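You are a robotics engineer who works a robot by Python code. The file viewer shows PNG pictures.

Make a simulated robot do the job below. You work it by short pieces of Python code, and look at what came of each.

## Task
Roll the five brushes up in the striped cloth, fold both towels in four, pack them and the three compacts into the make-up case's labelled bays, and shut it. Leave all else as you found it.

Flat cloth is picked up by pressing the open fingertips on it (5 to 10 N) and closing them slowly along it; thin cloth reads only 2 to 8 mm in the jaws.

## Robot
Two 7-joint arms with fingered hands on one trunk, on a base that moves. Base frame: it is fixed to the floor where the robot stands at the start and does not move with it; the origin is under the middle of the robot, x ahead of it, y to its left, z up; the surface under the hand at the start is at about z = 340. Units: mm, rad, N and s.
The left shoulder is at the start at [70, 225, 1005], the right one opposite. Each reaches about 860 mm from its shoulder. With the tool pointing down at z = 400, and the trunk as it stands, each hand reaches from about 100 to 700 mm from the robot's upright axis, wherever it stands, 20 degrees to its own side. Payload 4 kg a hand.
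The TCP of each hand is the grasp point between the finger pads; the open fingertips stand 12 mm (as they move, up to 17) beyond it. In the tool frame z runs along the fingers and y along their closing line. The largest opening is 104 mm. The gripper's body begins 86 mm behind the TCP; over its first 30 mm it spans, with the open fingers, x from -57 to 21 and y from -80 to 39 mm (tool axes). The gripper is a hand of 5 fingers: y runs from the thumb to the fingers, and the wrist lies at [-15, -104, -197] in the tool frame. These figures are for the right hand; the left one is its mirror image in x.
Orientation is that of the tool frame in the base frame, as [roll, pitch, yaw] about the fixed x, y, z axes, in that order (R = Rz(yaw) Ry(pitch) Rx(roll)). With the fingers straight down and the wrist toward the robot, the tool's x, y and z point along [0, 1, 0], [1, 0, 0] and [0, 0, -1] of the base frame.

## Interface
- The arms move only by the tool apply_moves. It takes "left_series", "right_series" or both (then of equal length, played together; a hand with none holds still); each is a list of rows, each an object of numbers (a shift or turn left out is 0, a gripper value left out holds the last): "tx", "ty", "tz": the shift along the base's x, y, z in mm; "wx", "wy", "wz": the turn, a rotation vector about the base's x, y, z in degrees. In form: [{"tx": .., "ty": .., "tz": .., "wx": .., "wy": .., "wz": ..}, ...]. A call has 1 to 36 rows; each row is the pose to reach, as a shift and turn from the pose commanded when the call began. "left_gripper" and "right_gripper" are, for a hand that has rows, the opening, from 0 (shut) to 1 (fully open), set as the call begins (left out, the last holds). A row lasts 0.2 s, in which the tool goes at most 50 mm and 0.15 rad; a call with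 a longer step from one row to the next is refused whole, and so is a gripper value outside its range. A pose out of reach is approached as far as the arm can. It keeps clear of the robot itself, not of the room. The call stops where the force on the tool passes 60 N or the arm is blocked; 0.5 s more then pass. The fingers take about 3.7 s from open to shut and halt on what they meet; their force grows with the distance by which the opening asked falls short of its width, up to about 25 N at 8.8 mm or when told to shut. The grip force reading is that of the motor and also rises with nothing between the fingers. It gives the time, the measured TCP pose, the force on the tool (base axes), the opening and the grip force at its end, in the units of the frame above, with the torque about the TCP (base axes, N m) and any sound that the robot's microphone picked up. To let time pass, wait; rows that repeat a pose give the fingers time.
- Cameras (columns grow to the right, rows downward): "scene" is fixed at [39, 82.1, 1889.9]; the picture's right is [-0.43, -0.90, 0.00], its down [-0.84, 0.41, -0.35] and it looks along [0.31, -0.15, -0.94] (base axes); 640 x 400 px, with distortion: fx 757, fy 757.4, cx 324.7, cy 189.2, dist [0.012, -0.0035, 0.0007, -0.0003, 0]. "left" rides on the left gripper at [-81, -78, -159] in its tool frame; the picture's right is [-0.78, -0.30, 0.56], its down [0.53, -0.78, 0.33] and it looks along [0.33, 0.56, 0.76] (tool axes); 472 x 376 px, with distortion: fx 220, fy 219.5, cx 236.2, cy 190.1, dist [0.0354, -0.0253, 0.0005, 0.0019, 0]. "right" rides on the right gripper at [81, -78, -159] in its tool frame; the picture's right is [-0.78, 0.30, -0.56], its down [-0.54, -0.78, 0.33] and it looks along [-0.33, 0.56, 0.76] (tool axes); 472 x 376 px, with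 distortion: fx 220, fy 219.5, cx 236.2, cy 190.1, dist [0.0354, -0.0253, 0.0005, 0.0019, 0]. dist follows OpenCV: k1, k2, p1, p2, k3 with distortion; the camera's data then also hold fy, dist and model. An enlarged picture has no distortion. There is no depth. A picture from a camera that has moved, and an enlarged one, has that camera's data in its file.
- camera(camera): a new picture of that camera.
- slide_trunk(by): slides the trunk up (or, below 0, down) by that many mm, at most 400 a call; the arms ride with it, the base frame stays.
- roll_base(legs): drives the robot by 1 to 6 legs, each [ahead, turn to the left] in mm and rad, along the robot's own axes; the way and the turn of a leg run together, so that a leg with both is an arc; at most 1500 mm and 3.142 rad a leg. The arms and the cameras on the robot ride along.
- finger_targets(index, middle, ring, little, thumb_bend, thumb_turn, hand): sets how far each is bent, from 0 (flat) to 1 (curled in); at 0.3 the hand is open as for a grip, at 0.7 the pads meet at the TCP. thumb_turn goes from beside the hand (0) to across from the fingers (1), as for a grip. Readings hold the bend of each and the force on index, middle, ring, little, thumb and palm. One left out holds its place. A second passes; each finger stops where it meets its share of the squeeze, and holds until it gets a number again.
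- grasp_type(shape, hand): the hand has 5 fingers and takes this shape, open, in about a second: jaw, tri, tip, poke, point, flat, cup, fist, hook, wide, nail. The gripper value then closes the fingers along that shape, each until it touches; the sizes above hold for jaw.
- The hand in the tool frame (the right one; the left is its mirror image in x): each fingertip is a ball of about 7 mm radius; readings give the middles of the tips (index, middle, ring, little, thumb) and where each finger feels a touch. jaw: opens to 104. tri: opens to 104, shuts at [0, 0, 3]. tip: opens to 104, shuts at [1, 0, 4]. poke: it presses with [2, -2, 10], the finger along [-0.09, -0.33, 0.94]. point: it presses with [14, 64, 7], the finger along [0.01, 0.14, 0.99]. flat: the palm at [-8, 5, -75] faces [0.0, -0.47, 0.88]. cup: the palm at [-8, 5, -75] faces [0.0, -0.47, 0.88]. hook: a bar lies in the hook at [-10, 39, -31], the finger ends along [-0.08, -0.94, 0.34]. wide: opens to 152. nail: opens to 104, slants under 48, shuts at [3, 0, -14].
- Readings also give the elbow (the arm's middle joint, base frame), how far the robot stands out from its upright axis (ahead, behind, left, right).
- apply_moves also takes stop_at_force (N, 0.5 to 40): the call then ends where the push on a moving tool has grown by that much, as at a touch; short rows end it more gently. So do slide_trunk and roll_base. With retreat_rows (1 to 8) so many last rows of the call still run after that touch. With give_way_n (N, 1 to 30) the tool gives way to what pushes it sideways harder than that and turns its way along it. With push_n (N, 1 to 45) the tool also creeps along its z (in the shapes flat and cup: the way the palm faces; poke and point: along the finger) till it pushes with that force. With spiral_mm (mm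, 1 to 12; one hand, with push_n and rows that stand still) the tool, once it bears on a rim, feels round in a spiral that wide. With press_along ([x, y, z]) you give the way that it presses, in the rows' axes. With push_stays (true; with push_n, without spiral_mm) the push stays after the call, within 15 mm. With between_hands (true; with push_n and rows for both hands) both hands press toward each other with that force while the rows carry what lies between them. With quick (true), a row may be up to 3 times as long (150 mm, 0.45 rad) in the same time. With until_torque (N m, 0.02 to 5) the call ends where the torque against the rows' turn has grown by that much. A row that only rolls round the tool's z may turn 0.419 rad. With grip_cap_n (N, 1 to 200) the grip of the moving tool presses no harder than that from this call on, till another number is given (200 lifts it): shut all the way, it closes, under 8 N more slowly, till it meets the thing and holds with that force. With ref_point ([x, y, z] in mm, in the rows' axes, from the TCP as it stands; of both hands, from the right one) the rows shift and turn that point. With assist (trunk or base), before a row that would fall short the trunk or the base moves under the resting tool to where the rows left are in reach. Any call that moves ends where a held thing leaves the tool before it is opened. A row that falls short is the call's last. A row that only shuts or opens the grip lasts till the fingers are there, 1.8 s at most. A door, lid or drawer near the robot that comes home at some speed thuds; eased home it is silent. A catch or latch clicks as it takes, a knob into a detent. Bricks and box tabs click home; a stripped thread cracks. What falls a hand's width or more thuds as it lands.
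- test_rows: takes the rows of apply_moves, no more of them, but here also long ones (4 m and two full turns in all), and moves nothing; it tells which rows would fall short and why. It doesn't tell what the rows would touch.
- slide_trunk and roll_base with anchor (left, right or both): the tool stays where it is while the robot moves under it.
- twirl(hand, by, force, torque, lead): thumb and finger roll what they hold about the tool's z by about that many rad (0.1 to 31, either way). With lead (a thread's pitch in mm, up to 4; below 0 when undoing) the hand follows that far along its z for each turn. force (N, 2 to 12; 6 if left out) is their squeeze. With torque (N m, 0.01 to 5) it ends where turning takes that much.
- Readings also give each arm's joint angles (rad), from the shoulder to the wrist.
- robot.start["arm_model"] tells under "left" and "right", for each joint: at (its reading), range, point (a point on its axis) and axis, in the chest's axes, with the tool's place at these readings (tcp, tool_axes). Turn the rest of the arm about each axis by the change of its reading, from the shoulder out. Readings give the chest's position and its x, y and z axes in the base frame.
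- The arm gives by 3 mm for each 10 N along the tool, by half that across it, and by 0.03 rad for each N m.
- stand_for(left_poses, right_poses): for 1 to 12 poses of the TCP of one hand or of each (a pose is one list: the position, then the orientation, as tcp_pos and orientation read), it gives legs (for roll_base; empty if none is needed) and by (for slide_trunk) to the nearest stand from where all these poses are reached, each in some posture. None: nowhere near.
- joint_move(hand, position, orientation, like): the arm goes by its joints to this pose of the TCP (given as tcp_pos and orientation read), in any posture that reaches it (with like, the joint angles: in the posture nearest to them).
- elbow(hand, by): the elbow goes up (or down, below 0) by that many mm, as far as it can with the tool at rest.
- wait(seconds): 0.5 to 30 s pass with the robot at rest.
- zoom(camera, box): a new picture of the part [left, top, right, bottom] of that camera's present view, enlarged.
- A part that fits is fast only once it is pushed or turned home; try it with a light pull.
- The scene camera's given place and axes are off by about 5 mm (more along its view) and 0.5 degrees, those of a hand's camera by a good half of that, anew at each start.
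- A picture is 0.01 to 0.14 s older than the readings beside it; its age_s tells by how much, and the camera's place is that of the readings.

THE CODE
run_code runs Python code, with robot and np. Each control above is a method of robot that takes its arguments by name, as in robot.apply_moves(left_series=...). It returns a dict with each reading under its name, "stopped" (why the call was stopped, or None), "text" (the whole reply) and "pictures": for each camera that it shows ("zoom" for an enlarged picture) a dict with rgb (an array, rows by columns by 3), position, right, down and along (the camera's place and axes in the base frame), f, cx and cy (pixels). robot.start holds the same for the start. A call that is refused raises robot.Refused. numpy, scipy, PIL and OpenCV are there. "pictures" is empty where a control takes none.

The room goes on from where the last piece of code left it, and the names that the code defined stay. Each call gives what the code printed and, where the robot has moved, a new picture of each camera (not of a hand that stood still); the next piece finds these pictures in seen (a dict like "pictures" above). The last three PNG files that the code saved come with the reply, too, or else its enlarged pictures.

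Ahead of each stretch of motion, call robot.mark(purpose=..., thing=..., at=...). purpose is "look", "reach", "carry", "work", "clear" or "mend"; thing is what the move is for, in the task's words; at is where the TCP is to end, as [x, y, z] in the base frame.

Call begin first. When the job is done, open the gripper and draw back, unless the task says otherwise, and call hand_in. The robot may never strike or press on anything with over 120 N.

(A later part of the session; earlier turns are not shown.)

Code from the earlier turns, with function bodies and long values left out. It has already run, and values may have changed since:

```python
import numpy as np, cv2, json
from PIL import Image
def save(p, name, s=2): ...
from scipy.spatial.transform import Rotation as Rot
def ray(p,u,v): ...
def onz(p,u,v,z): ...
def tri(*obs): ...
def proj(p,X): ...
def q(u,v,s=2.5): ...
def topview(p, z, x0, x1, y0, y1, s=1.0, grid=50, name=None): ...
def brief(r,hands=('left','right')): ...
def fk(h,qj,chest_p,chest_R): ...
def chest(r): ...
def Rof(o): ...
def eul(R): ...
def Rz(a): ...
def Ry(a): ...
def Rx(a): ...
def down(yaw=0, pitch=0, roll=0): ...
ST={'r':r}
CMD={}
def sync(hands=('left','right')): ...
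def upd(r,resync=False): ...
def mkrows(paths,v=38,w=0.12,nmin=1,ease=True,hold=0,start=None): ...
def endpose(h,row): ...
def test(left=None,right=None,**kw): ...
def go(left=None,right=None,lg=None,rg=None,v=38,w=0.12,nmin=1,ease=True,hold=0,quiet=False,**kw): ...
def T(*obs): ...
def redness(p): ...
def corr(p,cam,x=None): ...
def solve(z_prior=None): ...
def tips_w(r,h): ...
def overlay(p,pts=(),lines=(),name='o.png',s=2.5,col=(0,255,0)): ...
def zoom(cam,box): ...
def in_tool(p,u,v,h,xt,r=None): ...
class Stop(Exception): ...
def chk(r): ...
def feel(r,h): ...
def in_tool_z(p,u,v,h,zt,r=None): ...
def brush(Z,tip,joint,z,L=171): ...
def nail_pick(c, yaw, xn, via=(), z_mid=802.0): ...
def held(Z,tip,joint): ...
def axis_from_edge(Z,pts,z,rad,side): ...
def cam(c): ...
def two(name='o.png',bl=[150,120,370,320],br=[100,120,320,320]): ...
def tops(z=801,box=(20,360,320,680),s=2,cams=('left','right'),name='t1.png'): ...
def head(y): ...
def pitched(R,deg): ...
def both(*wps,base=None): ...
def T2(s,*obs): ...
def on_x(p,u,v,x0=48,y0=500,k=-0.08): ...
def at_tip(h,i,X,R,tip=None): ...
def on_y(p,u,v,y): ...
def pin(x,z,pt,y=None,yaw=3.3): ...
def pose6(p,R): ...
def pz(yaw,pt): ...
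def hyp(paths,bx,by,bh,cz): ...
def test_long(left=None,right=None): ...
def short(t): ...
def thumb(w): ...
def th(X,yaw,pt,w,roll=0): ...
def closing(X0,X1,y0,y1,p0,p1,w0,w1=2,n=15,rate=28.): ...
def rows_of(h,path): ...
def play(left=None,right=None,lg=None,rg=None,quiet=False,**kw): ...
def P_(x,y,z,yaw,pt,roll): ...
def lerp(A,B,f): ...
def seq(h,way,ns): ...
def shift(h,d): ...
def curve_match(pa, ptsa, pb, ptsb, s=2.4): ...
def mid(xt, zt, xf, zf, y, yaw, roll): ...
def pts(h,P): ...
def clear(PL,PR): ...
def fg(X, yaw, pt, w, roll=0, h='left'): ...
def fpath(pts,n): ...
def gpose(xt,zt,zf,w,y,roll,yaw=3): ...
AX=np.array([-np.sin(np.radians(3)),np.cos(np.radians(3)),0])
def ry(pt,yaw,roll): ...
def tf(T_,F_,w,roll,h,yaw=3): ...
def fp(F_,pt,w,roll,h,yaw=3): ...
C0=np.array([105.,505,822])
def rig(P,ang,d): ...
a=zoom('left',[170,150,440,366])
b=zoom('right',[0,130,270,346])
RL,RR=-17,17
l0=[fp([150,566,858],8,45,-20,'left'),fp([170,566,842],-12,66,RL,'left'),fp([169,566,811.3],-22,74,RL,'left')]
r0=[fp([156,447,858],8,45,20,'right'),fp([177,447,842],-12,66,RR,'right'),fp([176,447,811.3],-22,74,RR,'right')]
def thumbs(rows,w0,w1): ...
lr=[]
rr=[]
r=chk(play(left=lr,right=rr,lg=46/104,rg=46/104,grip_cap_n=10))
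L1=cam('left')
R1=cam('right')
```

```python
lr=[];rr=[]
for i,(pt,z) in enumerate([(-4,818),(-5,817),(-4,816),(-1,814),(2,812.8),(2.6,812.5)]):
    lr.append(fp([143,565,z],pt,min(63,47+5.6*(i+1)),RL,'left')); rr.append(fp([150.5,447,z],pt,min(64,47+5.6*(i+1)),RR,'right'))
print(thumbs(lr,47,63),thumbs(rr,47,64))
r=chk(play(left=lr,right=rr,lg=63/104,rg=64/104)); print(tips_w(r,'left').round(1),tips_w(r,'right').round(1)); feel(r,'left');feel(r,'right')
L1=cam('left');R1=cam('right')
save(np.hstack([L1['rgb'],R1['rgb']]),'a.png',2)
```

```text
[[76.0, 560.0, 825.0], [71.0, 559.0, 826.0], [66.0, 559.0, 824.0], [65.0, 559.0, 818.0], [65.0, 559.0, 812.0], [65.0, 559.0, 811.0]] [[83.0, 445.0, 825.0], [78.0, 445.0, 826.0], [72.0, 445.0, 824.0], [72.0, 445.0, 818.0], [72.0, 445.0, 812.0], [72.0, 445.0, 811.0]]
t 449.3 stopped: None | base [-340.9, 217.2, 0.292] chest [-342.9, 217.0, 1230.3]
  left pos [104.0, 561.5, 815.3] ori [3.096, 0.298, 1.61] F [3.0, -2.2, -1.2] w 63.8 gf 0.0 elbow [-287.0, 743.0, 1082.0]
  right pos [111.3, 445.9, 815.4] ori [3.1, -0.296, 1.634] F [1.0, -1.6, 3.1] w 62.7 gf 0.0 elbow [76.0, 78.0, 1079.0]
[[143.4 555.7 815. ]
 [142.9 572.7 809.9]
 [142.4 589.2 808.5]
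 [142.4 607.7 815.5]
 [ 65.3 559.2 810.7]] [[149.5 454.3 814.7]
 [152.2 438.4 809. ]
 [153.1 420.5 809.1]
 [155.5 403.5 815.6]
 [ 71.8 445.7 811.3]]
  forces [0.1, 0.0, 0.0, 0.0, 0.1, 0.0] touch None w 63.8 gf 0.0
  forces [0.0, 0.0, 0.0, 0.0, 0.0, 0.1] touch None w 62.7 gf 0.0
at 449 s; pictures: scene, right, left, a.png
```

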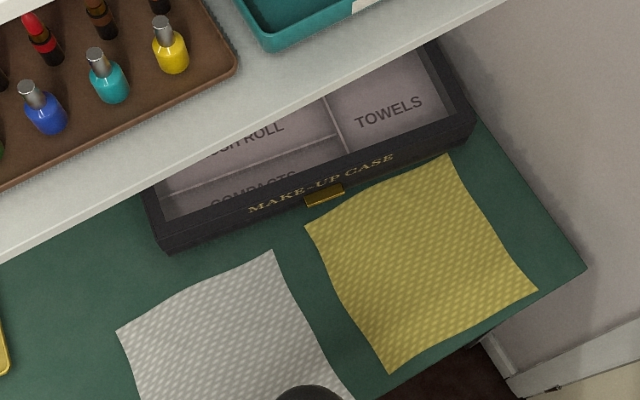

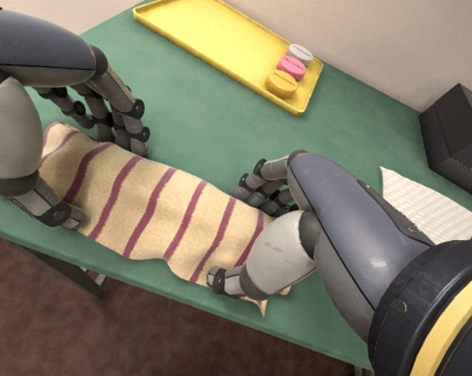

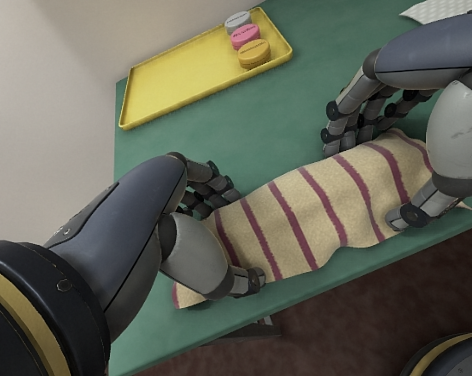

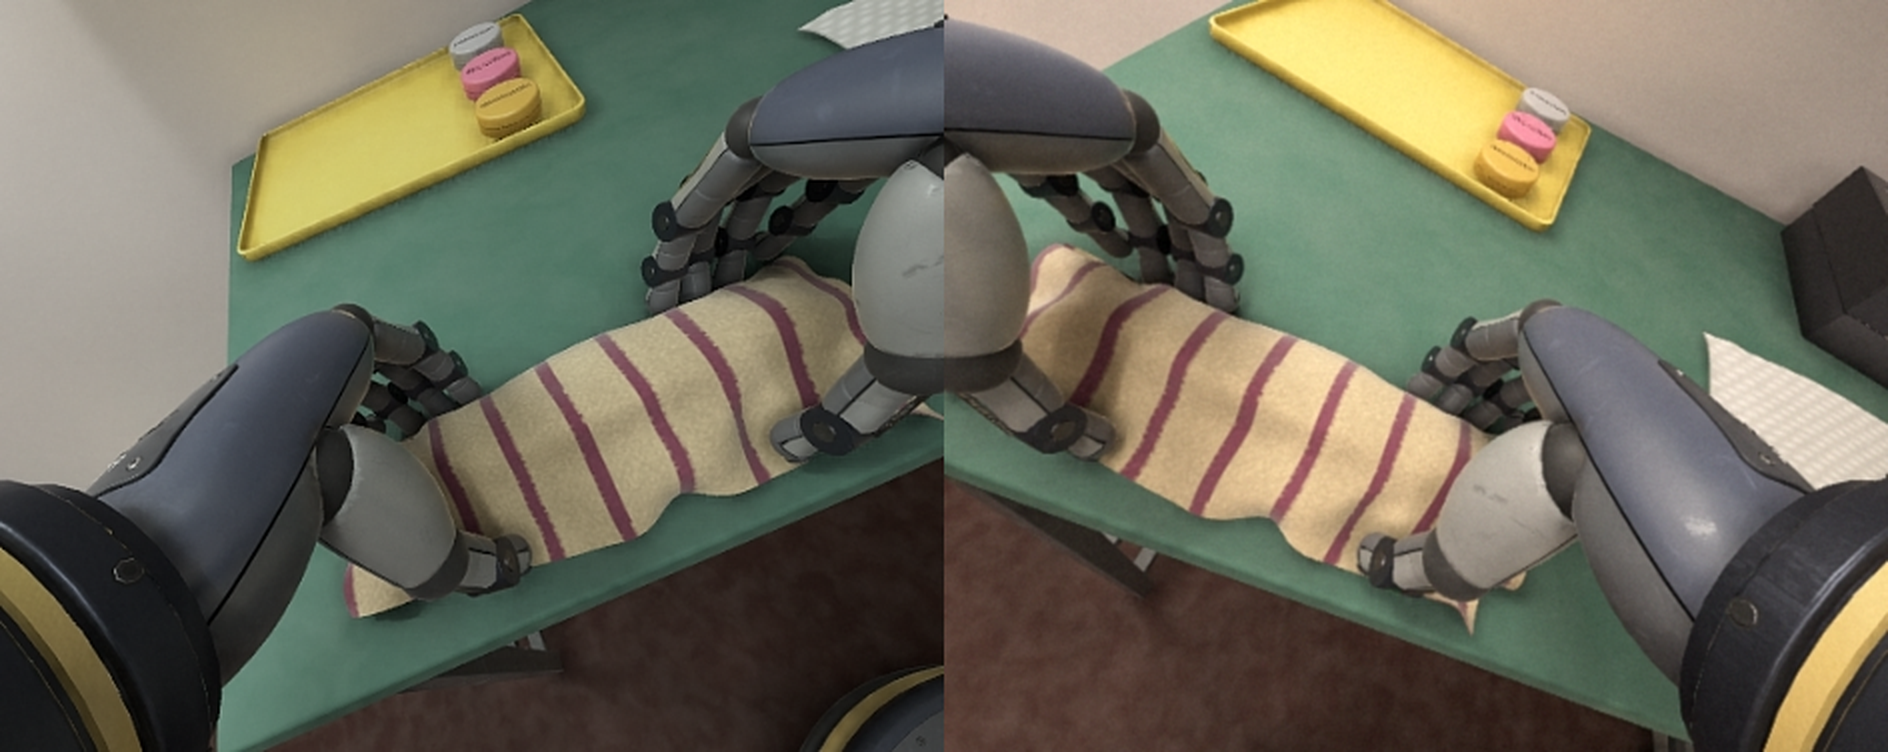

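```python
lr=[];rr=[]
for i in range(11):
    w=max(28,63.5-5.6*(i+1)); f=(63.5-w)/(63.5-28)
    lr.append(fp([143-5*f,565,812.3],2.6-0.6*f,w,RL,'left')); rr.append(fp([151-5*f,447,812.3],2.6-0.6*f,w,RR,'right'))
r=chk(play(left=lr,right=rr,lg=16/104,rg=16/104,grip_cap_n=10)); print(tips_w(r,'left').round(1),tips_w(r,'right').round(1)); feel(r,'left');feel(r,'right')
L1=cam('left');R1=cam('right')
save(np.hstack([L1['rgb'],R1['rgb']]),'a.png',2)
```

```text
t 452.0 stopped: None | base [-340.8, 217.2, 0.292] chest [-345.2, 215.8, 1230.3]
  left pos [116.3, 561.9, 820.8] ori [3.1, 0.3, 1.609] F [-0.8, -2.3, 10.6] w 39.6 gf 10.2 elbow [-276.1, 740.0, 1081.0]
  right pos [122.7, 447.0, 820.8] ori [3.111, -0.304, 1.638] F [-2.3, -1.3, 10.0] w 38.3 gf 9.9 elbow [79.0, 75.0, 1083.0]
[[136.8 556.5 820.2]
 [142.9 572.7 814.9]
 [134.9 589.4 812.3]
 [135.4 607.3 819.9]
 [ 85.4 557.6 817.8]] [[145.1 454.8 820.5]
 [150.7 439.4 814.5]
 [151.9 423.6 812.4]
 [147.7 403.5 820.2]
 [ 92.6 446.1 817.5]]
  forces [1.5, 2.3, 0.2, 0.0, 3.6, 0.0] touch [[-5.7, 20.8, 9.7], [11.9, 22.3, 5.1], None, None, [0.9, -30.0, 9.5]] w 39.6 gf 10.2
  forces [1.7, 3.6, 1.5, 0.0, 12.2, 0.0] touch [[4.7, 19.5, 8.2], [-11.2, 21.9, 4.7], [-27.9, 21.6, 0.6], None, [-3.5, -30.3, 10.1]] w 38.3 gf 9.9
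at 452 s; pictures: scene, right, left, a.png
```

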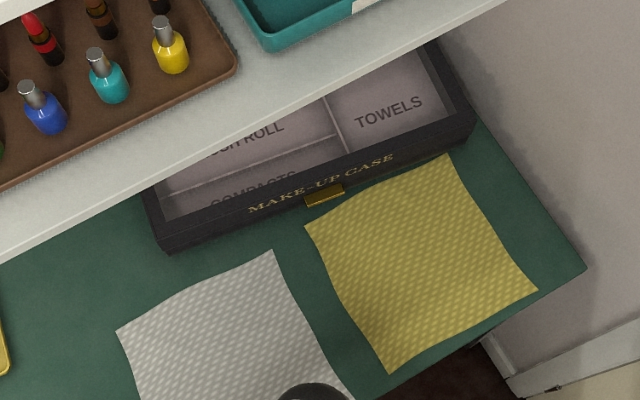

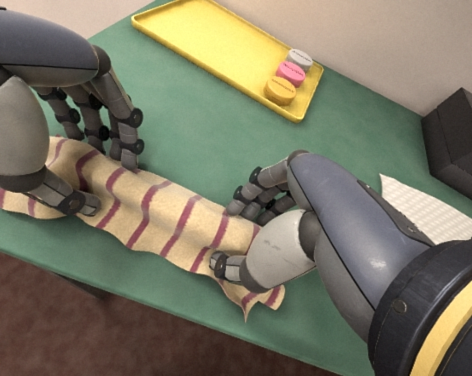

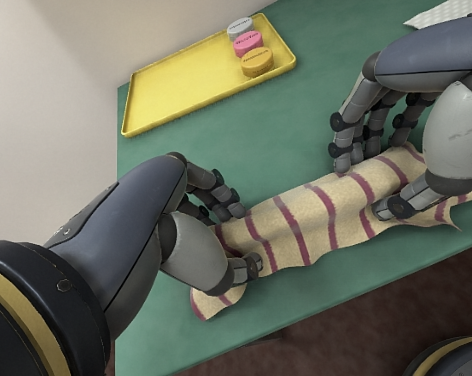

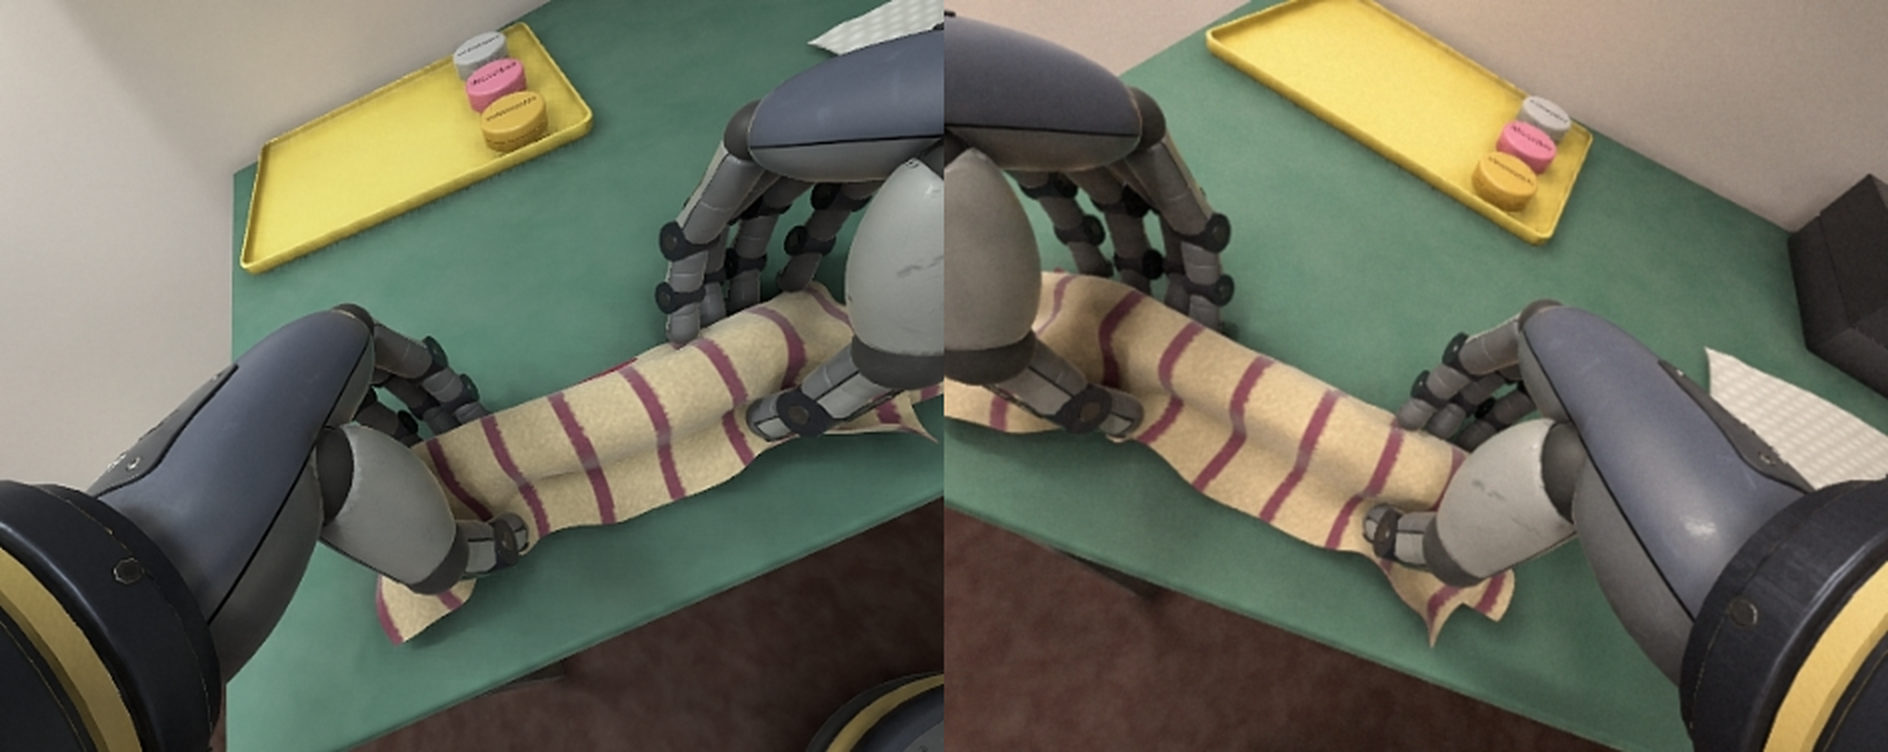

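```python
robot.mark(purpose='mend',thing='brush roll',at=[120,447,830])
lr=[];rr=[]
for i,(pt,z) in enumerate([(-5,816),(-12,815),(-19,813.5),(-24,812.5),(-26,812.5)]):
    w=min(54,39+5.6*(i+1))
    lr.append(fp([140,565,z],pt,w,RL,'left')); rr.append(fp([148,447,z],pt,w,RR,'right'))
print([float(round(np.linalg.norm(Rot.from_matrix(b_[1]@a_[1].T).as_rotvec()),2)) for a_,b_ in zip([CMD['right']]+rr,rr)],thumbs(lr,39,54))
print(CMD['left'][0],CMD['right'][0])
r=chk(play(left=lr,right=rr,lg=54/104,rg=54/104)); print(tips_w(r,'left').round(1),tips_w(r,'right').round(1)); feel(r,'left');feel(r,'right')
L1=cam('left');R1=cam('right')
save(np.hstack([L1['rgb'],R1['rgb']]),'a.png',2)
a=zoom('left',[170,120,450,344]);b=zoom('right',[20,110,300,334])
save(a,'l.png',2.4);save(b,'r.png',2.4)
```

```text
[0.12, 0.12, 0.12, 0.09, 0.03] [[81.0, 560.0, 823.0], [77.0, 560.0, 831.0], [76.0, 560.0, 838.0], [78.0, 560.0, 842.0], [79.0, 560.0, 845.0]]
[116.6 562.7 816.1] [124.5 447.1 816.1]
t 453.8 stopped: None | base [-340.9, 217.2, 0.292] chest [-343.1, 217.0, 1229.7]
  left pos [111.7, 562.3, 831.8] ori [-2.676, 0.265, 1.756] F [1.3, -0.1, -2.8] w 53.9 gf 0.0 elbow [-199.0, 720.0, 1097.0]
  right pos [118.9, 446.6, 831.7] ori [-2.666, -0.265, 1.487] F [-0.1, -3.1, 1.6] w 53.2 gf 0.0 elbow [87.0, 69.0, 1097.0]
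[[141.3 557.5 814.9]
 [138.9 573.4 811.1]
 [137.8 589.8 808.6]
 [141.7 608.  814. ]
 [ 79.1 559.9 844.1]] [[148.5 454.7 815. ]
 [147.9 438.1 809.6]
 [148.6 421.8 808.6]
 [152.9 405.1 814.8]
 [ 86.4 446.5 844.4]]
  forces [0.1, 0.3, 0.0, 0.0, 0.1, 0.0] touch None w 53.9 gf 0.0
  forces [0.0, 0.0, 0.0, 0.0, 0.0, 0.0] touch None w 53.2 gf 0.0
at 454 s; pictures: scene, right, left, a.png, l.png, r.png
```

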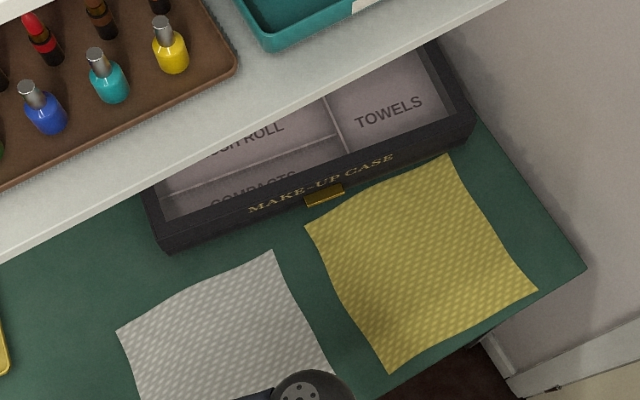

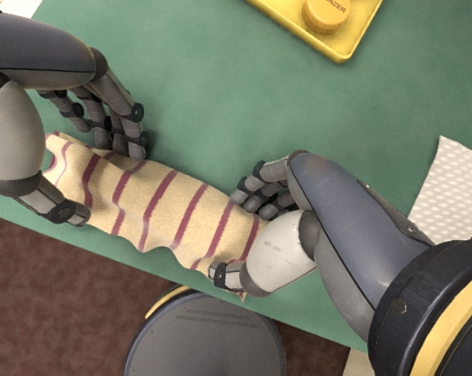

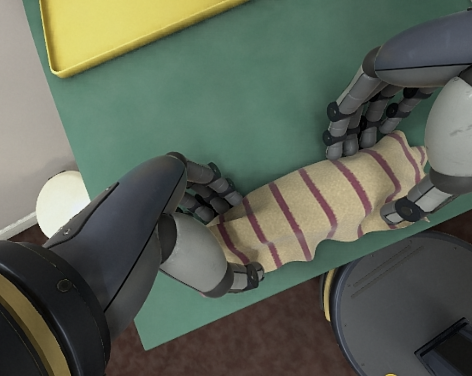

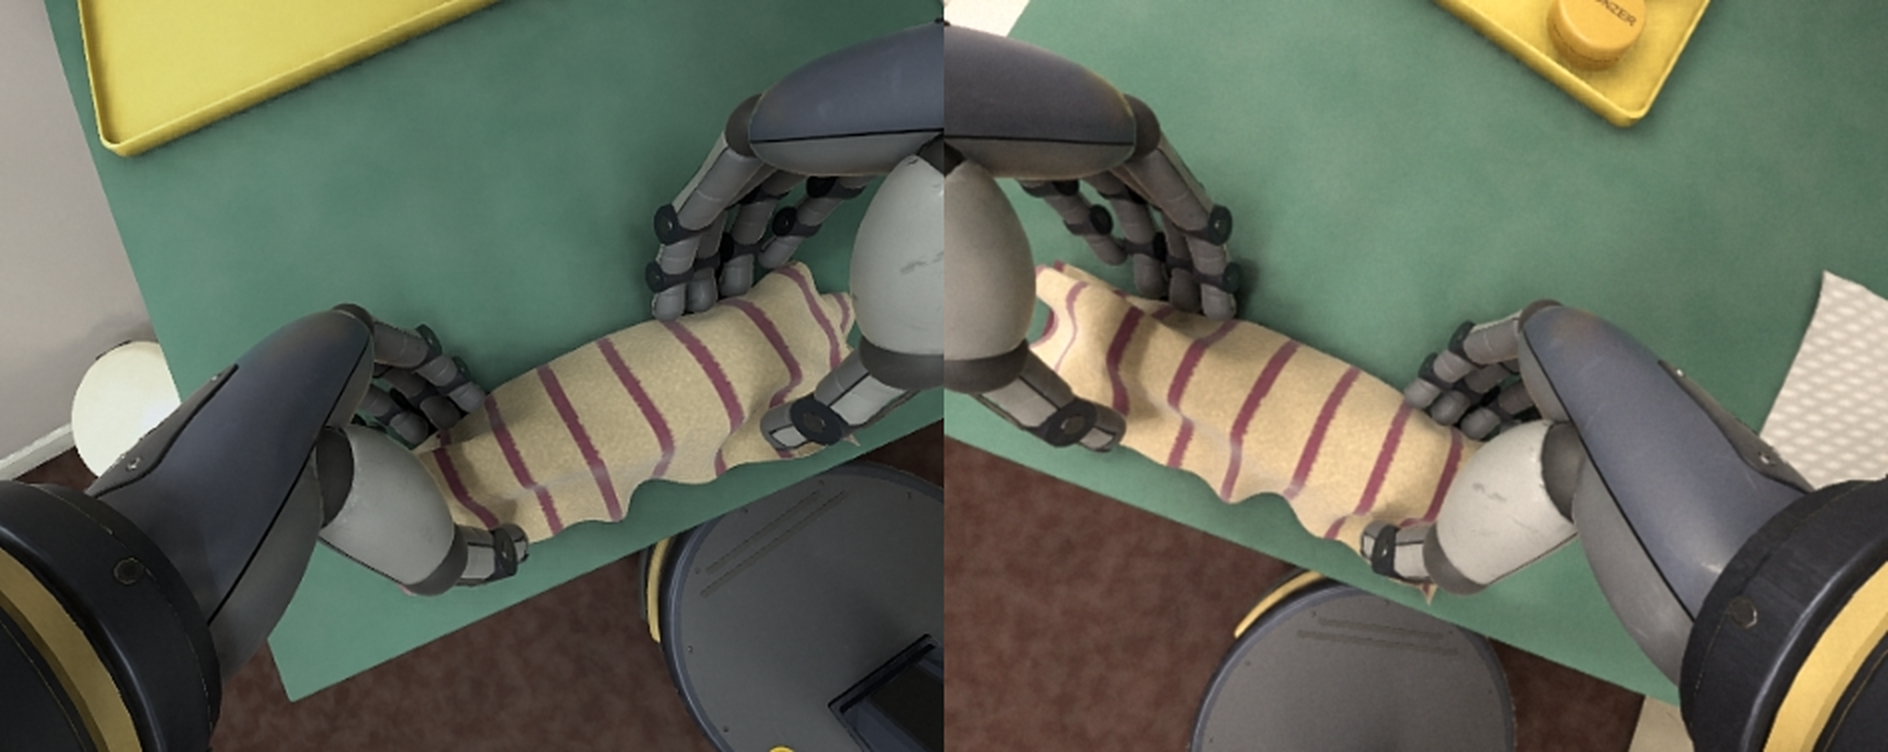

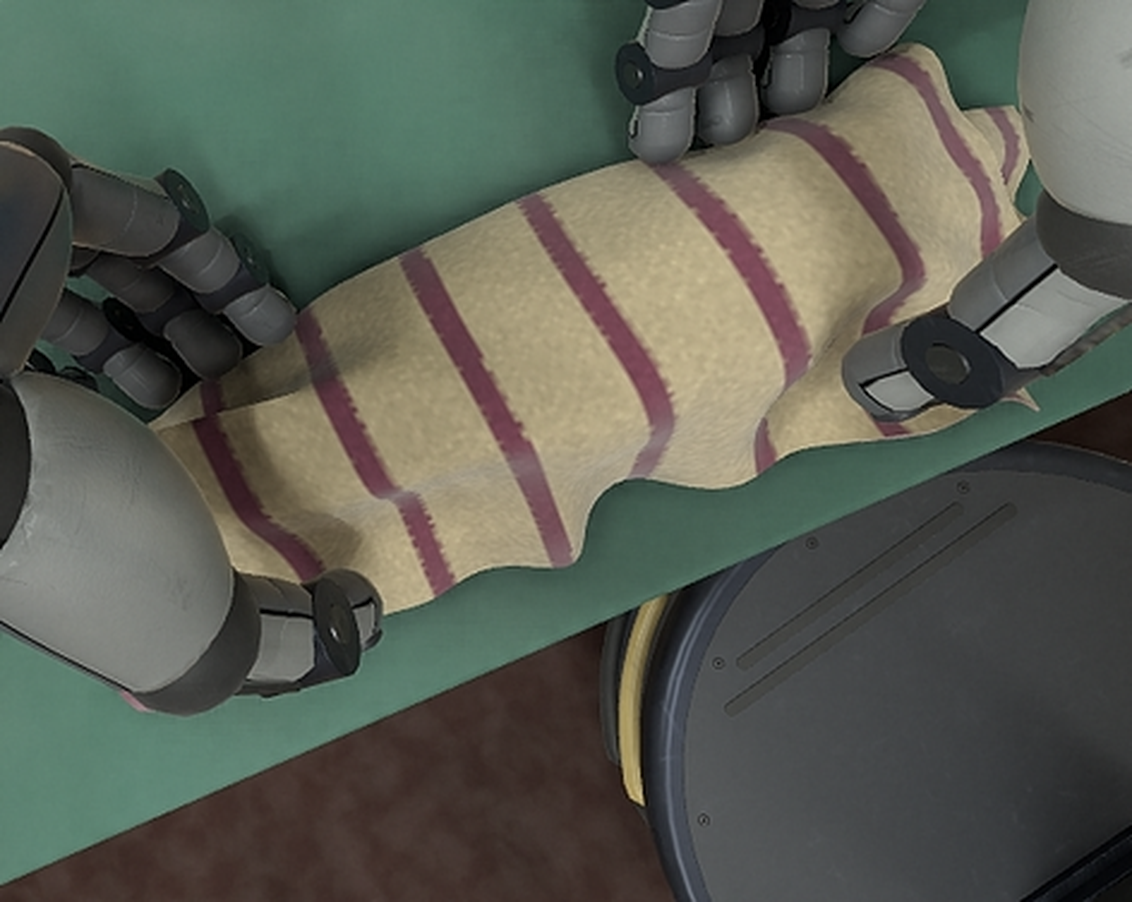

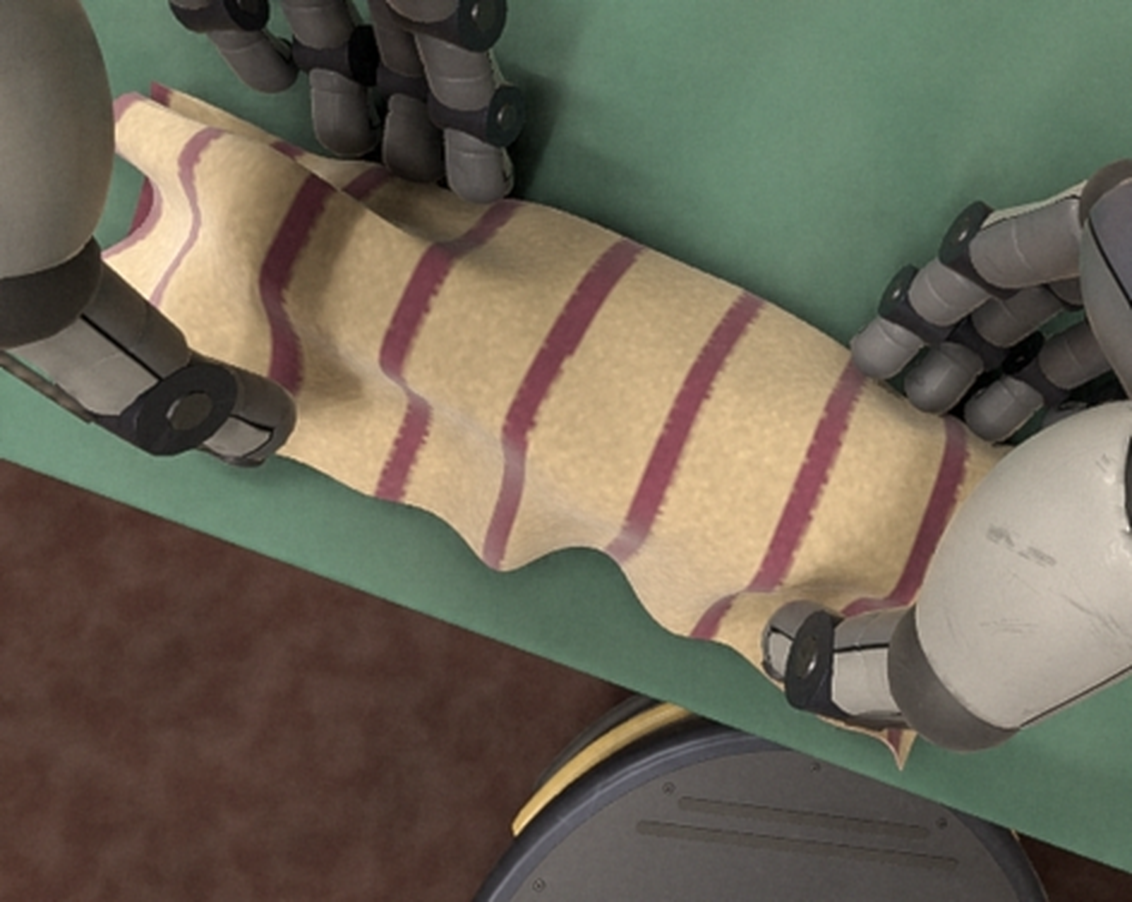

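```python
import inspect
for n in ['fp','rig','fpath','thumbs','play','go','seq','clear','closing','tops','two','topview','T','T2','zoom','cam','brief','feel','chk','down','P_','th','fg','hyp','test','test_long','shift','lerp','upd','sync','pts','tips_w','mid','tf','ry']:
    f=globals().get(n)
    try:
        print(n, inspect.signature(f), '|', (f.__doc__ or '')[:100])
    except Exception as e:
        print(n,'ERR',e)
print(CMD)
r=ST['r']
print(r['text'][:2500])
two()
```

```text
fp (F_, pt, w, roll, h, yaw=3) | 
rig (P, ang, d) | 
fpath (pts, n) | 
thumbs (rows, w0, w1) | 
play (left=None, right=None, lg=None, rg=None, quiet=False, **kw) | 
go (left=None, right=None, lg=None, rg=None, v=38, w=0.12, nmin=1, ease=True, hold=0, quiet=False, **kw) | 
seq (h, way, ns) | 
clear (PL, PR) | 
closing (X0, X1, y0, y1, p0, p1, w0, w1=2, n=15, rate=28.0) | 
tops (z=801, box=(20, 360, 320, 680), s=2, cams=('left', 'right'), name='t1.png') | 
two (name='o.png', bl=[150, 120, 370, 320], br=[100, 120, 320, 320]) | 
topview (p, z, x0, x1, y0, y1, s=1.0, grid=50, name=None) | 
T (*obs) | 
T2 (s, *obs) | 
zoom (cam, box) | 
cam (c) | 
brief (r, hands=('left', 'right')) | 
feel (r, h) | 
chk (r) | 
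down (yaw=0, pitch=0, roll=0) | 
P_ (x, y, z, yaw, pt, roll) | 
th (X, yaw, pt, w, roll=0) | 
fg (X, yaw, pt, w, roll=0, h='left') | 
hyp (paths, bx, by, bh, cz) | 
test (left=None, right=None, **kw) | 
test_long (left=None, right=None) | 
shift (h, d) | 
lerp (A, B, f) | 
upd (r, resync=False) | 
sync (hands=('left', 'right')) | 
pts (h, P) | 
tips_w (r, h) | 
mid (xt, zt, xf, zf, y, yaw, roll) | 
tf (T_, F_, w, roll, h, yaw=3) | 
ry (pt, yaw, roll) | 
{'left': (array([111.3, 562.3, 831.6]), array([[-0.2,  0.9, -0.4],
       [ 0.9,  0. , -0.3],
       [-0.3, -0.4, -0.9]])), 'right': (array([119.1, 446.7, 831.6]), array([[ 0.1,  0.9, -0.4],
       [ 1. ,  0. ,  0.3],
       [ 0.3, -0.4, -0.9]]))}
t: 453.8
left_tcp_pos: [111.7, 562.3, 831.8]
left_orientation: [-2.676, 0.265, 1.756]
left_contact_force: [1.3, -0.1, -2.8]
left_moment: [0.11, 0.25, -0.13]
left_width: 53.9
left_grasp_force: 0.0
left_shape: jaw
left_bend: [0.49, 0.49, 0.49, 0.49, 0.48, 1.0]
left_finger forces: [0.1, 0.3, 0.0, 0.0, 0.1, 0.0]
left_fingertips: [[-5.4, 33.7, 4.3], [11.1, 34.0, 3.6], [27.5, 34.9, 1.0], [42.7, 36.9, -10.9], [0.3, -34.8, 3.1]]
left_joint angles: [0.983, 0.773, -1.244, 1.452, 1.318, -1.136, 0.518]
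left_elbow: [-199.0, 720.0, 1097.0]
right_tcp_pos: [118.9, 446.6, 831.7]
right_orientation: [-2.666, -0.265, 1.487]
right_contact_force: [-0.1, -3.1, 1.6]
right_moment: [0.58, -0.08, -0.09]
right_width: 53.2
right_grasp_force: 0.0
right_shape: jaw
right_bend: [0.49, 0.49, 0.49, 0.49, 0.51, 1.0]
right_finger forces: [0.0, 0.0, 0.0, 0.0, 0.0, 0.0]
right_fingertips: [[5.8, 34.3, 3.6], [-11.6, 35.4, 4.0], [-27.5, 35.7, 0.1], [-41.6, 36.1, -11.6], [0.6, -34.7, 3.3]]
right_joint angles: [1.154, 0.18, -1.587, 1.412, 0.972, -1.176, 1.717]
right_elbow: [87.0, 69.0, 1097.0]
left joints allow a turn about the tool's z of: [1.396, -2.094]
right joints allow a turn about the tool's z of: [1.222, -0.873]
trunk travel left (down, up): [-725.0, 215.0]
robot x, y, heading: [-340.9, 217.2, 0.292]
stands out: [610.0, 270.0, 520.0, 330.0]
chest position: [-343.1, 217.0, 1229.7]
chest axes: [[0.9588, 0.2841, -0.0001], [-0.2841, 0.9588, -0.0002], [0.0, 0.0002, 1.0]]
at 454 s; pictures: o.png
```

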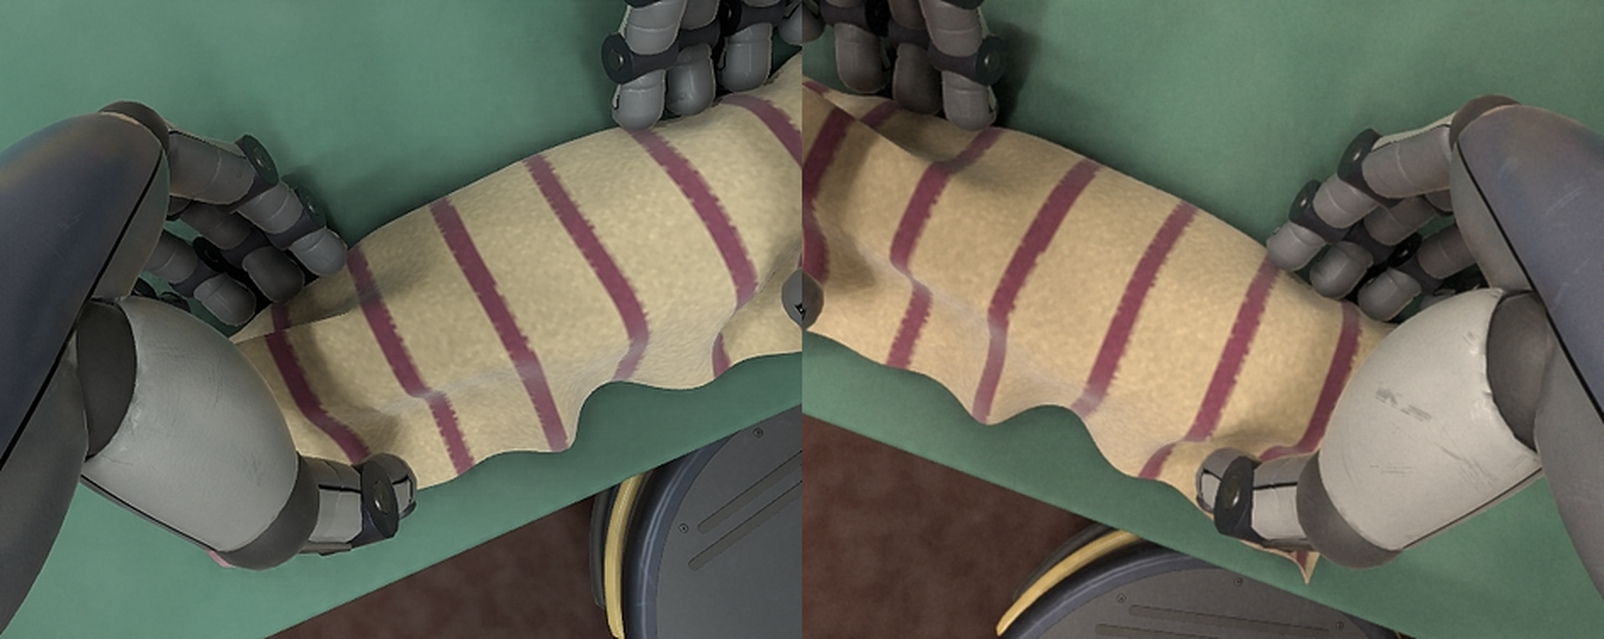

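```python
pl=cam('left'); pr=cam('right'); ps=cam('scene')
save(pl,'a.png',2); save(pr,'b.png',2); save(ps,'c.png',2)
print(AX, C0, RL, RR)
```

```text
[-0.1  1.   0. ] [105. 505. 822.] -17 17
at 454 s; pictures: a.png, b.png, c.png
```

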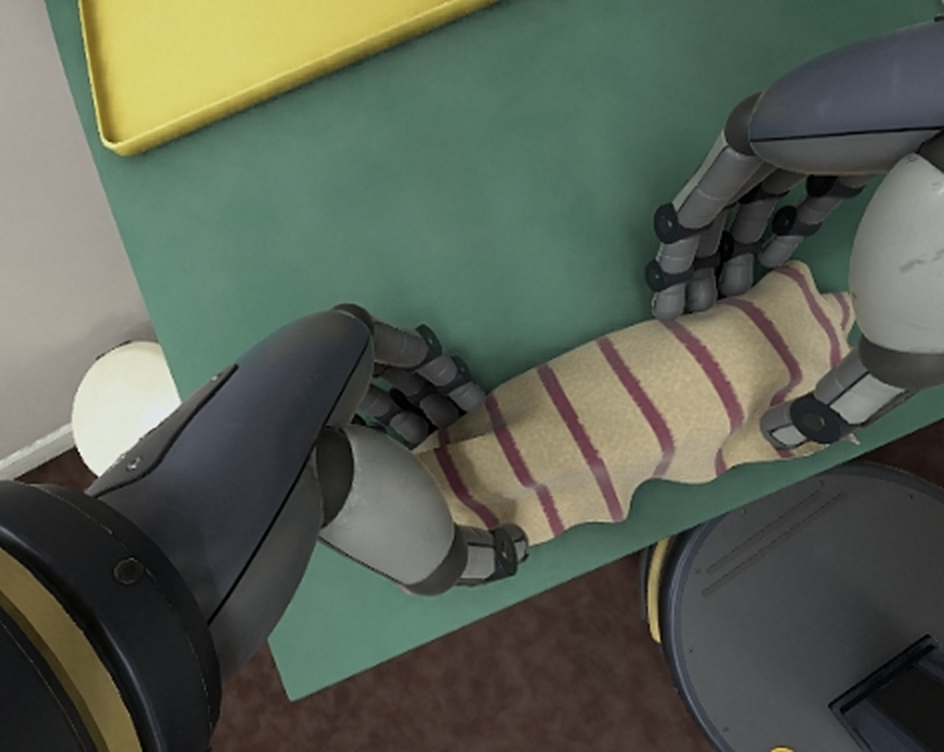

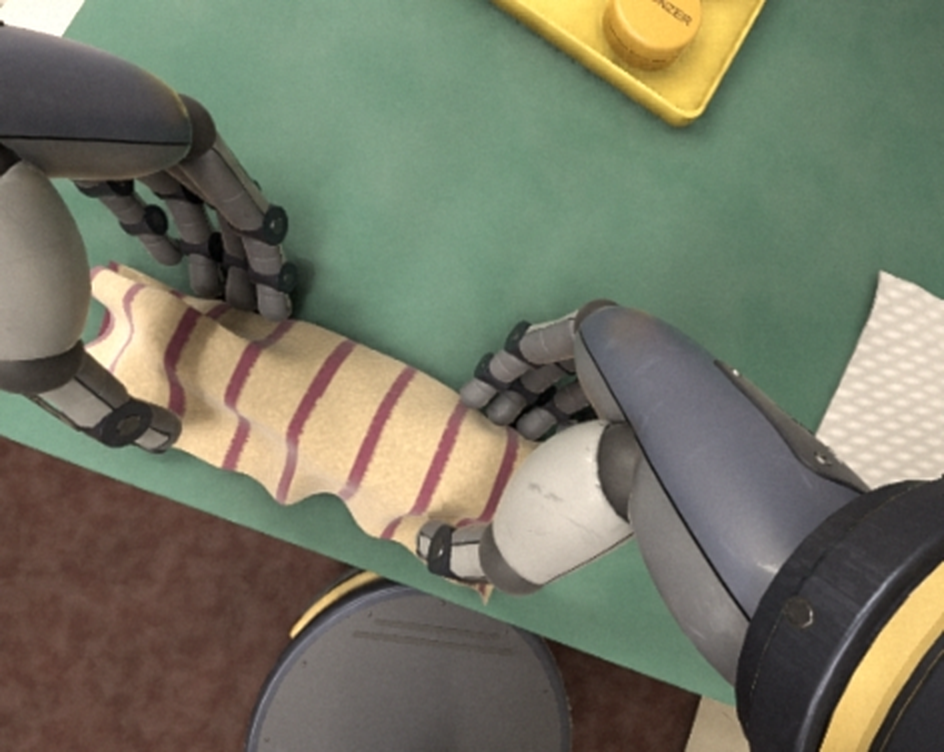

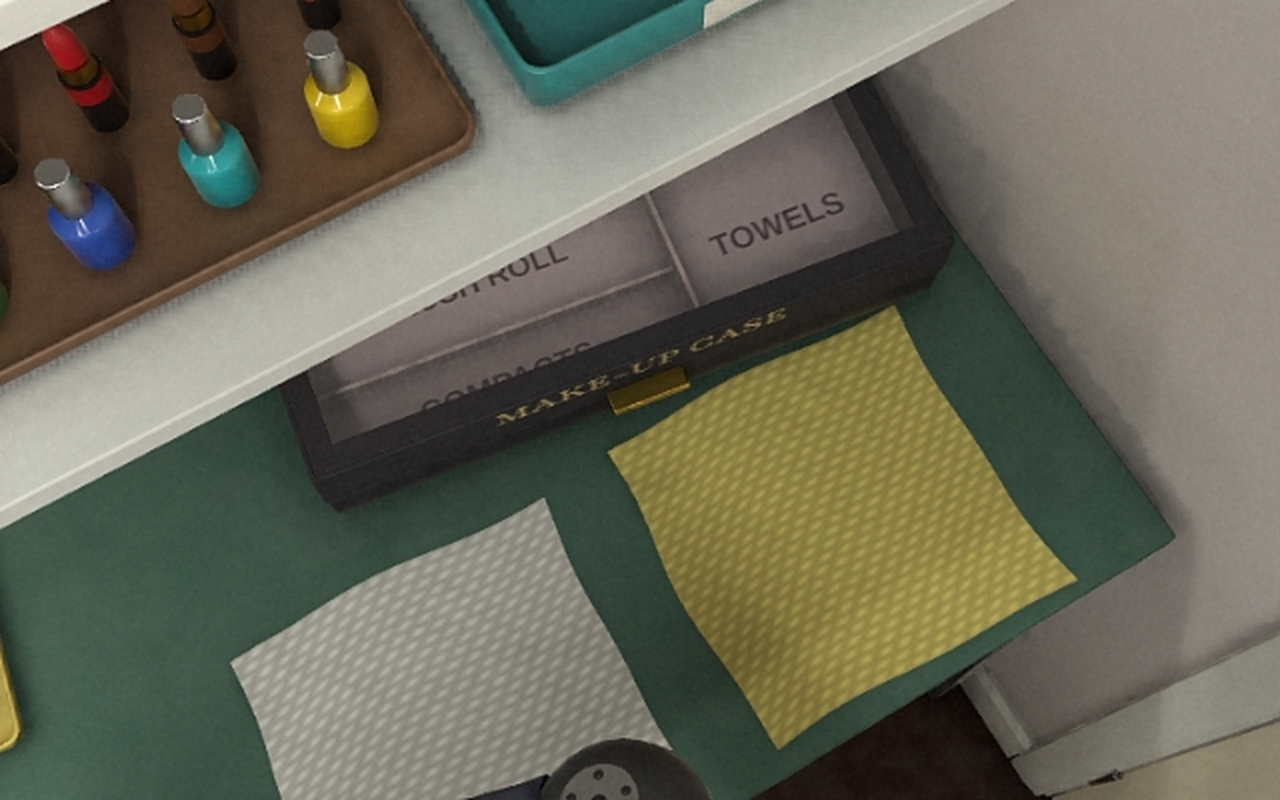

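```python
def plan_close(h,F0,roll,zt,zf1,w0=54,n=11):
    out=[];
    for i in range(1,n+1):
        w=max(0,w0-5.6*i)
        f=np.clip((i/n-0.35)/0.65,0,1)
        F=np.array(F0,float)+np.array([0,0,(zf1-F0[2])*f])
        d=w+15
        pt=-np.degrees(np.arcsin(np.clip((zt-F[2]-1.5)/d,-1,1)))
        out.append(fp(F,max(pt,-12),w,roll,h))
    return out
FL0=[140,565,812.5];FR0=[148,447,812.5]
dl=seq('left',[fp(FL0,-6,54,RL,'left')],[3]); dr=seq('right',[fp(FR0,-8,54,RR,'right')],[3])
cl=plan_close('left',FL0,RL,821,818); cr=plan_close('right',FR0,RR,823,821)
print(thumbs(dl,54,54),thumbs(cl,54,0))
print(thumbs(dr,54,54),thumbs(cr,54,0))
print([clear(a,b)[0] for a,b in zip(dl+cl,dr+cr)])
print(test_long(dl+cl,dr+cr))
```

```text
[[76.0, 560.0, 837.0], [74.0, 560.0, 830.0], [72.0, 559.0, 822.0]] [[78.0, 560.0, 822.0], [83.0, 560.0, 822.0], [89.0, 560.0, 822.0], [95.0, 561.0, 822.0], [100.0, 561.0, 822.0], [106.0, 561.0, 822.0], [111.0, 562.0, 822.0], [117.0, 562.0, 822.0], [122.0, 562.0, 822.0], [126.0, 562.0, 822.0], [126.0, 562.0, 822.0]]
[[84.0, 446.0, 838.0], [82.0, 446.0, 831.0], [80.0, 445.0, 824.0]] [[86.0, 446.0, 824.0], [91.0, 446.0, 824.0], [97.0, 446.0, 824.0], [103.0, 447.0, 824.0], [108.0, 447.0, 824.0], [114.0, 447.0, 824.0], [119.0, 447.0, 824.0], [125.0, 448.0, 824.0], [130.0, 448.0, 824.0], [133.0, 448.0, 824.0], [133.0, 448.0, 824.0]]
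[(54, 'cam', 'cam'), (54, 'cam', 'cam'), (55, 'cam', 'cam'), (55, 'cam', 'cam'), (55, 'cam', 'cam'), (55, 'cam', 'cam'), (55, 'cam', 'cam'), (55, 'cam', 'cam'), (55, 'cam', 'cam'), (54, 'cam', 'cam'), (54, 'cam', 'cam'), (54, 'cam', 'cam'), (54, 'cam', 'cam'), (55, 'cam', 'cam')]
every row is in reach
at 454 s; pictures: scene
```

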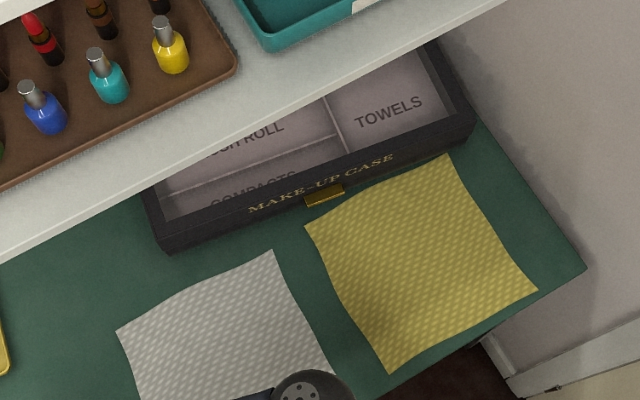

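```python
robot.mark(purpose='work',thing='striped cloth roll',at=[133,505,823])
r=play(left=dl,right=dr,quiet=True)
r=play(left=cl,right=cr,lg=0,rg=0,grip_cap_n=12)
feel(r,'left');feel(r,'right')
two()
```

```text
t 458.1 stopped: None | base [-340.9, 217.2, 0.292] chest [-344.2, 216.6, 1230.1]
  left pos [133.6, 563.2, 825.7] ori [-3.034, 0.299, 1.653] F [-0.3, -0.7, 4.1] w 18.3 gf 12.1 elbow [-240.0, 732.0, 1085.0]
  right pos [140.6, 447.4, 828.0] ori [-3.107, -0.298, 1.611] F [1.2, -2.4, 2.5] w 11.4 gf 12.0 elbow [85.0, 73.0, 1096.0]
  forces [0.1, 0.2, 0.0, 0.0, 0.0, 0.1] touch None w 18.3 gf 12.1
  forces [1.1, 0.0, 0.0, 0.0, 0.8, 0.0] touch [[6.1, 4.5, 0.1], None, None, None, [0.4, -8.8, 0.3]] w 11.4 gf 12.0
at 458 s; pictures: scene, right, left, o.png
```

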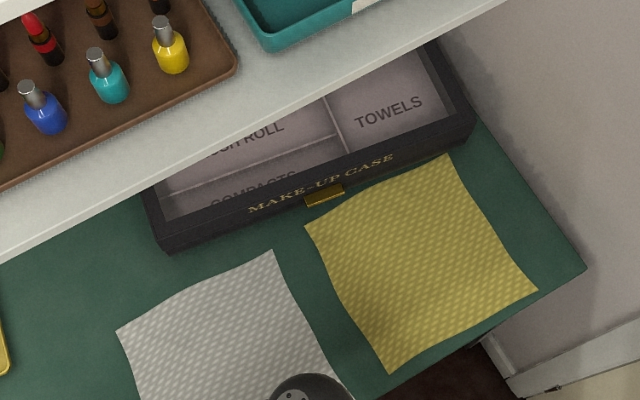

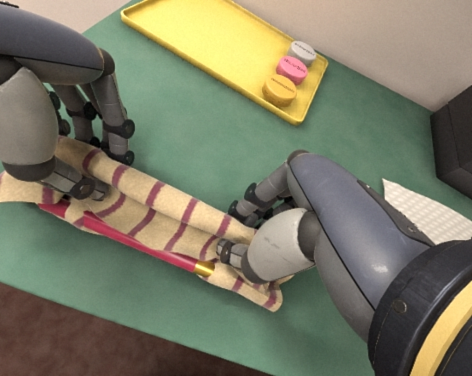

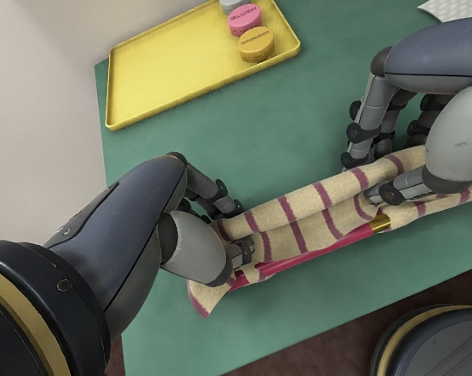

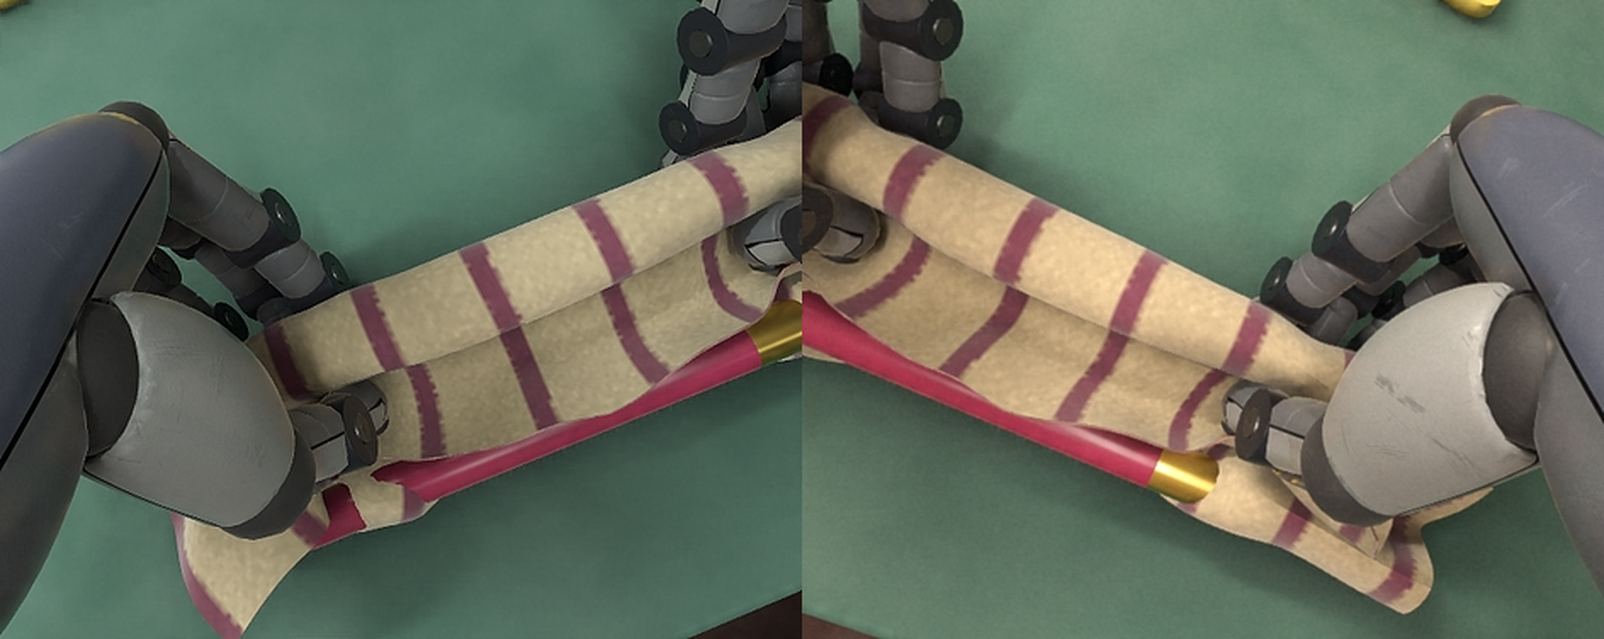

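```python
a=zoom('left',[180,200,300,320]); b=zoom('right',[180,210,300,330]); c=zoom('right',[0,150,130,280]); d=zoom('left',[330,140,472,270])
from PIL import Image
def sheet(ps,name,h=700):
    ims=[Image.fromarray(np.asarray(p['rgb']).astype('uint8')) for p in ps]
    ims=[i.resize((int(i.width*h/i.height),h),Image.LANCZOS) for i in ims]
    W=sum(i.width for i in ims); o=Image.new('RGB',(W,h)); x=0
    for i in ims: o.paste(i,(x,0)); x+=i.width
    o.save(name); return [h/p['rgb'].shape[0] for p in ps],[i.width for i in ims]
print(sheet([a,c],'a.png'),sheet([b,d],'b.png'))
tops(810,(40,200,360,660),3)
```

```text
([1.8617021276595744, 1.8617021276595744], [878, 878]) ([1.8617021276595744, 1.8617021276595744], [878, 878])
at 462 s; pictures: a.png, b.png, t1.png
```

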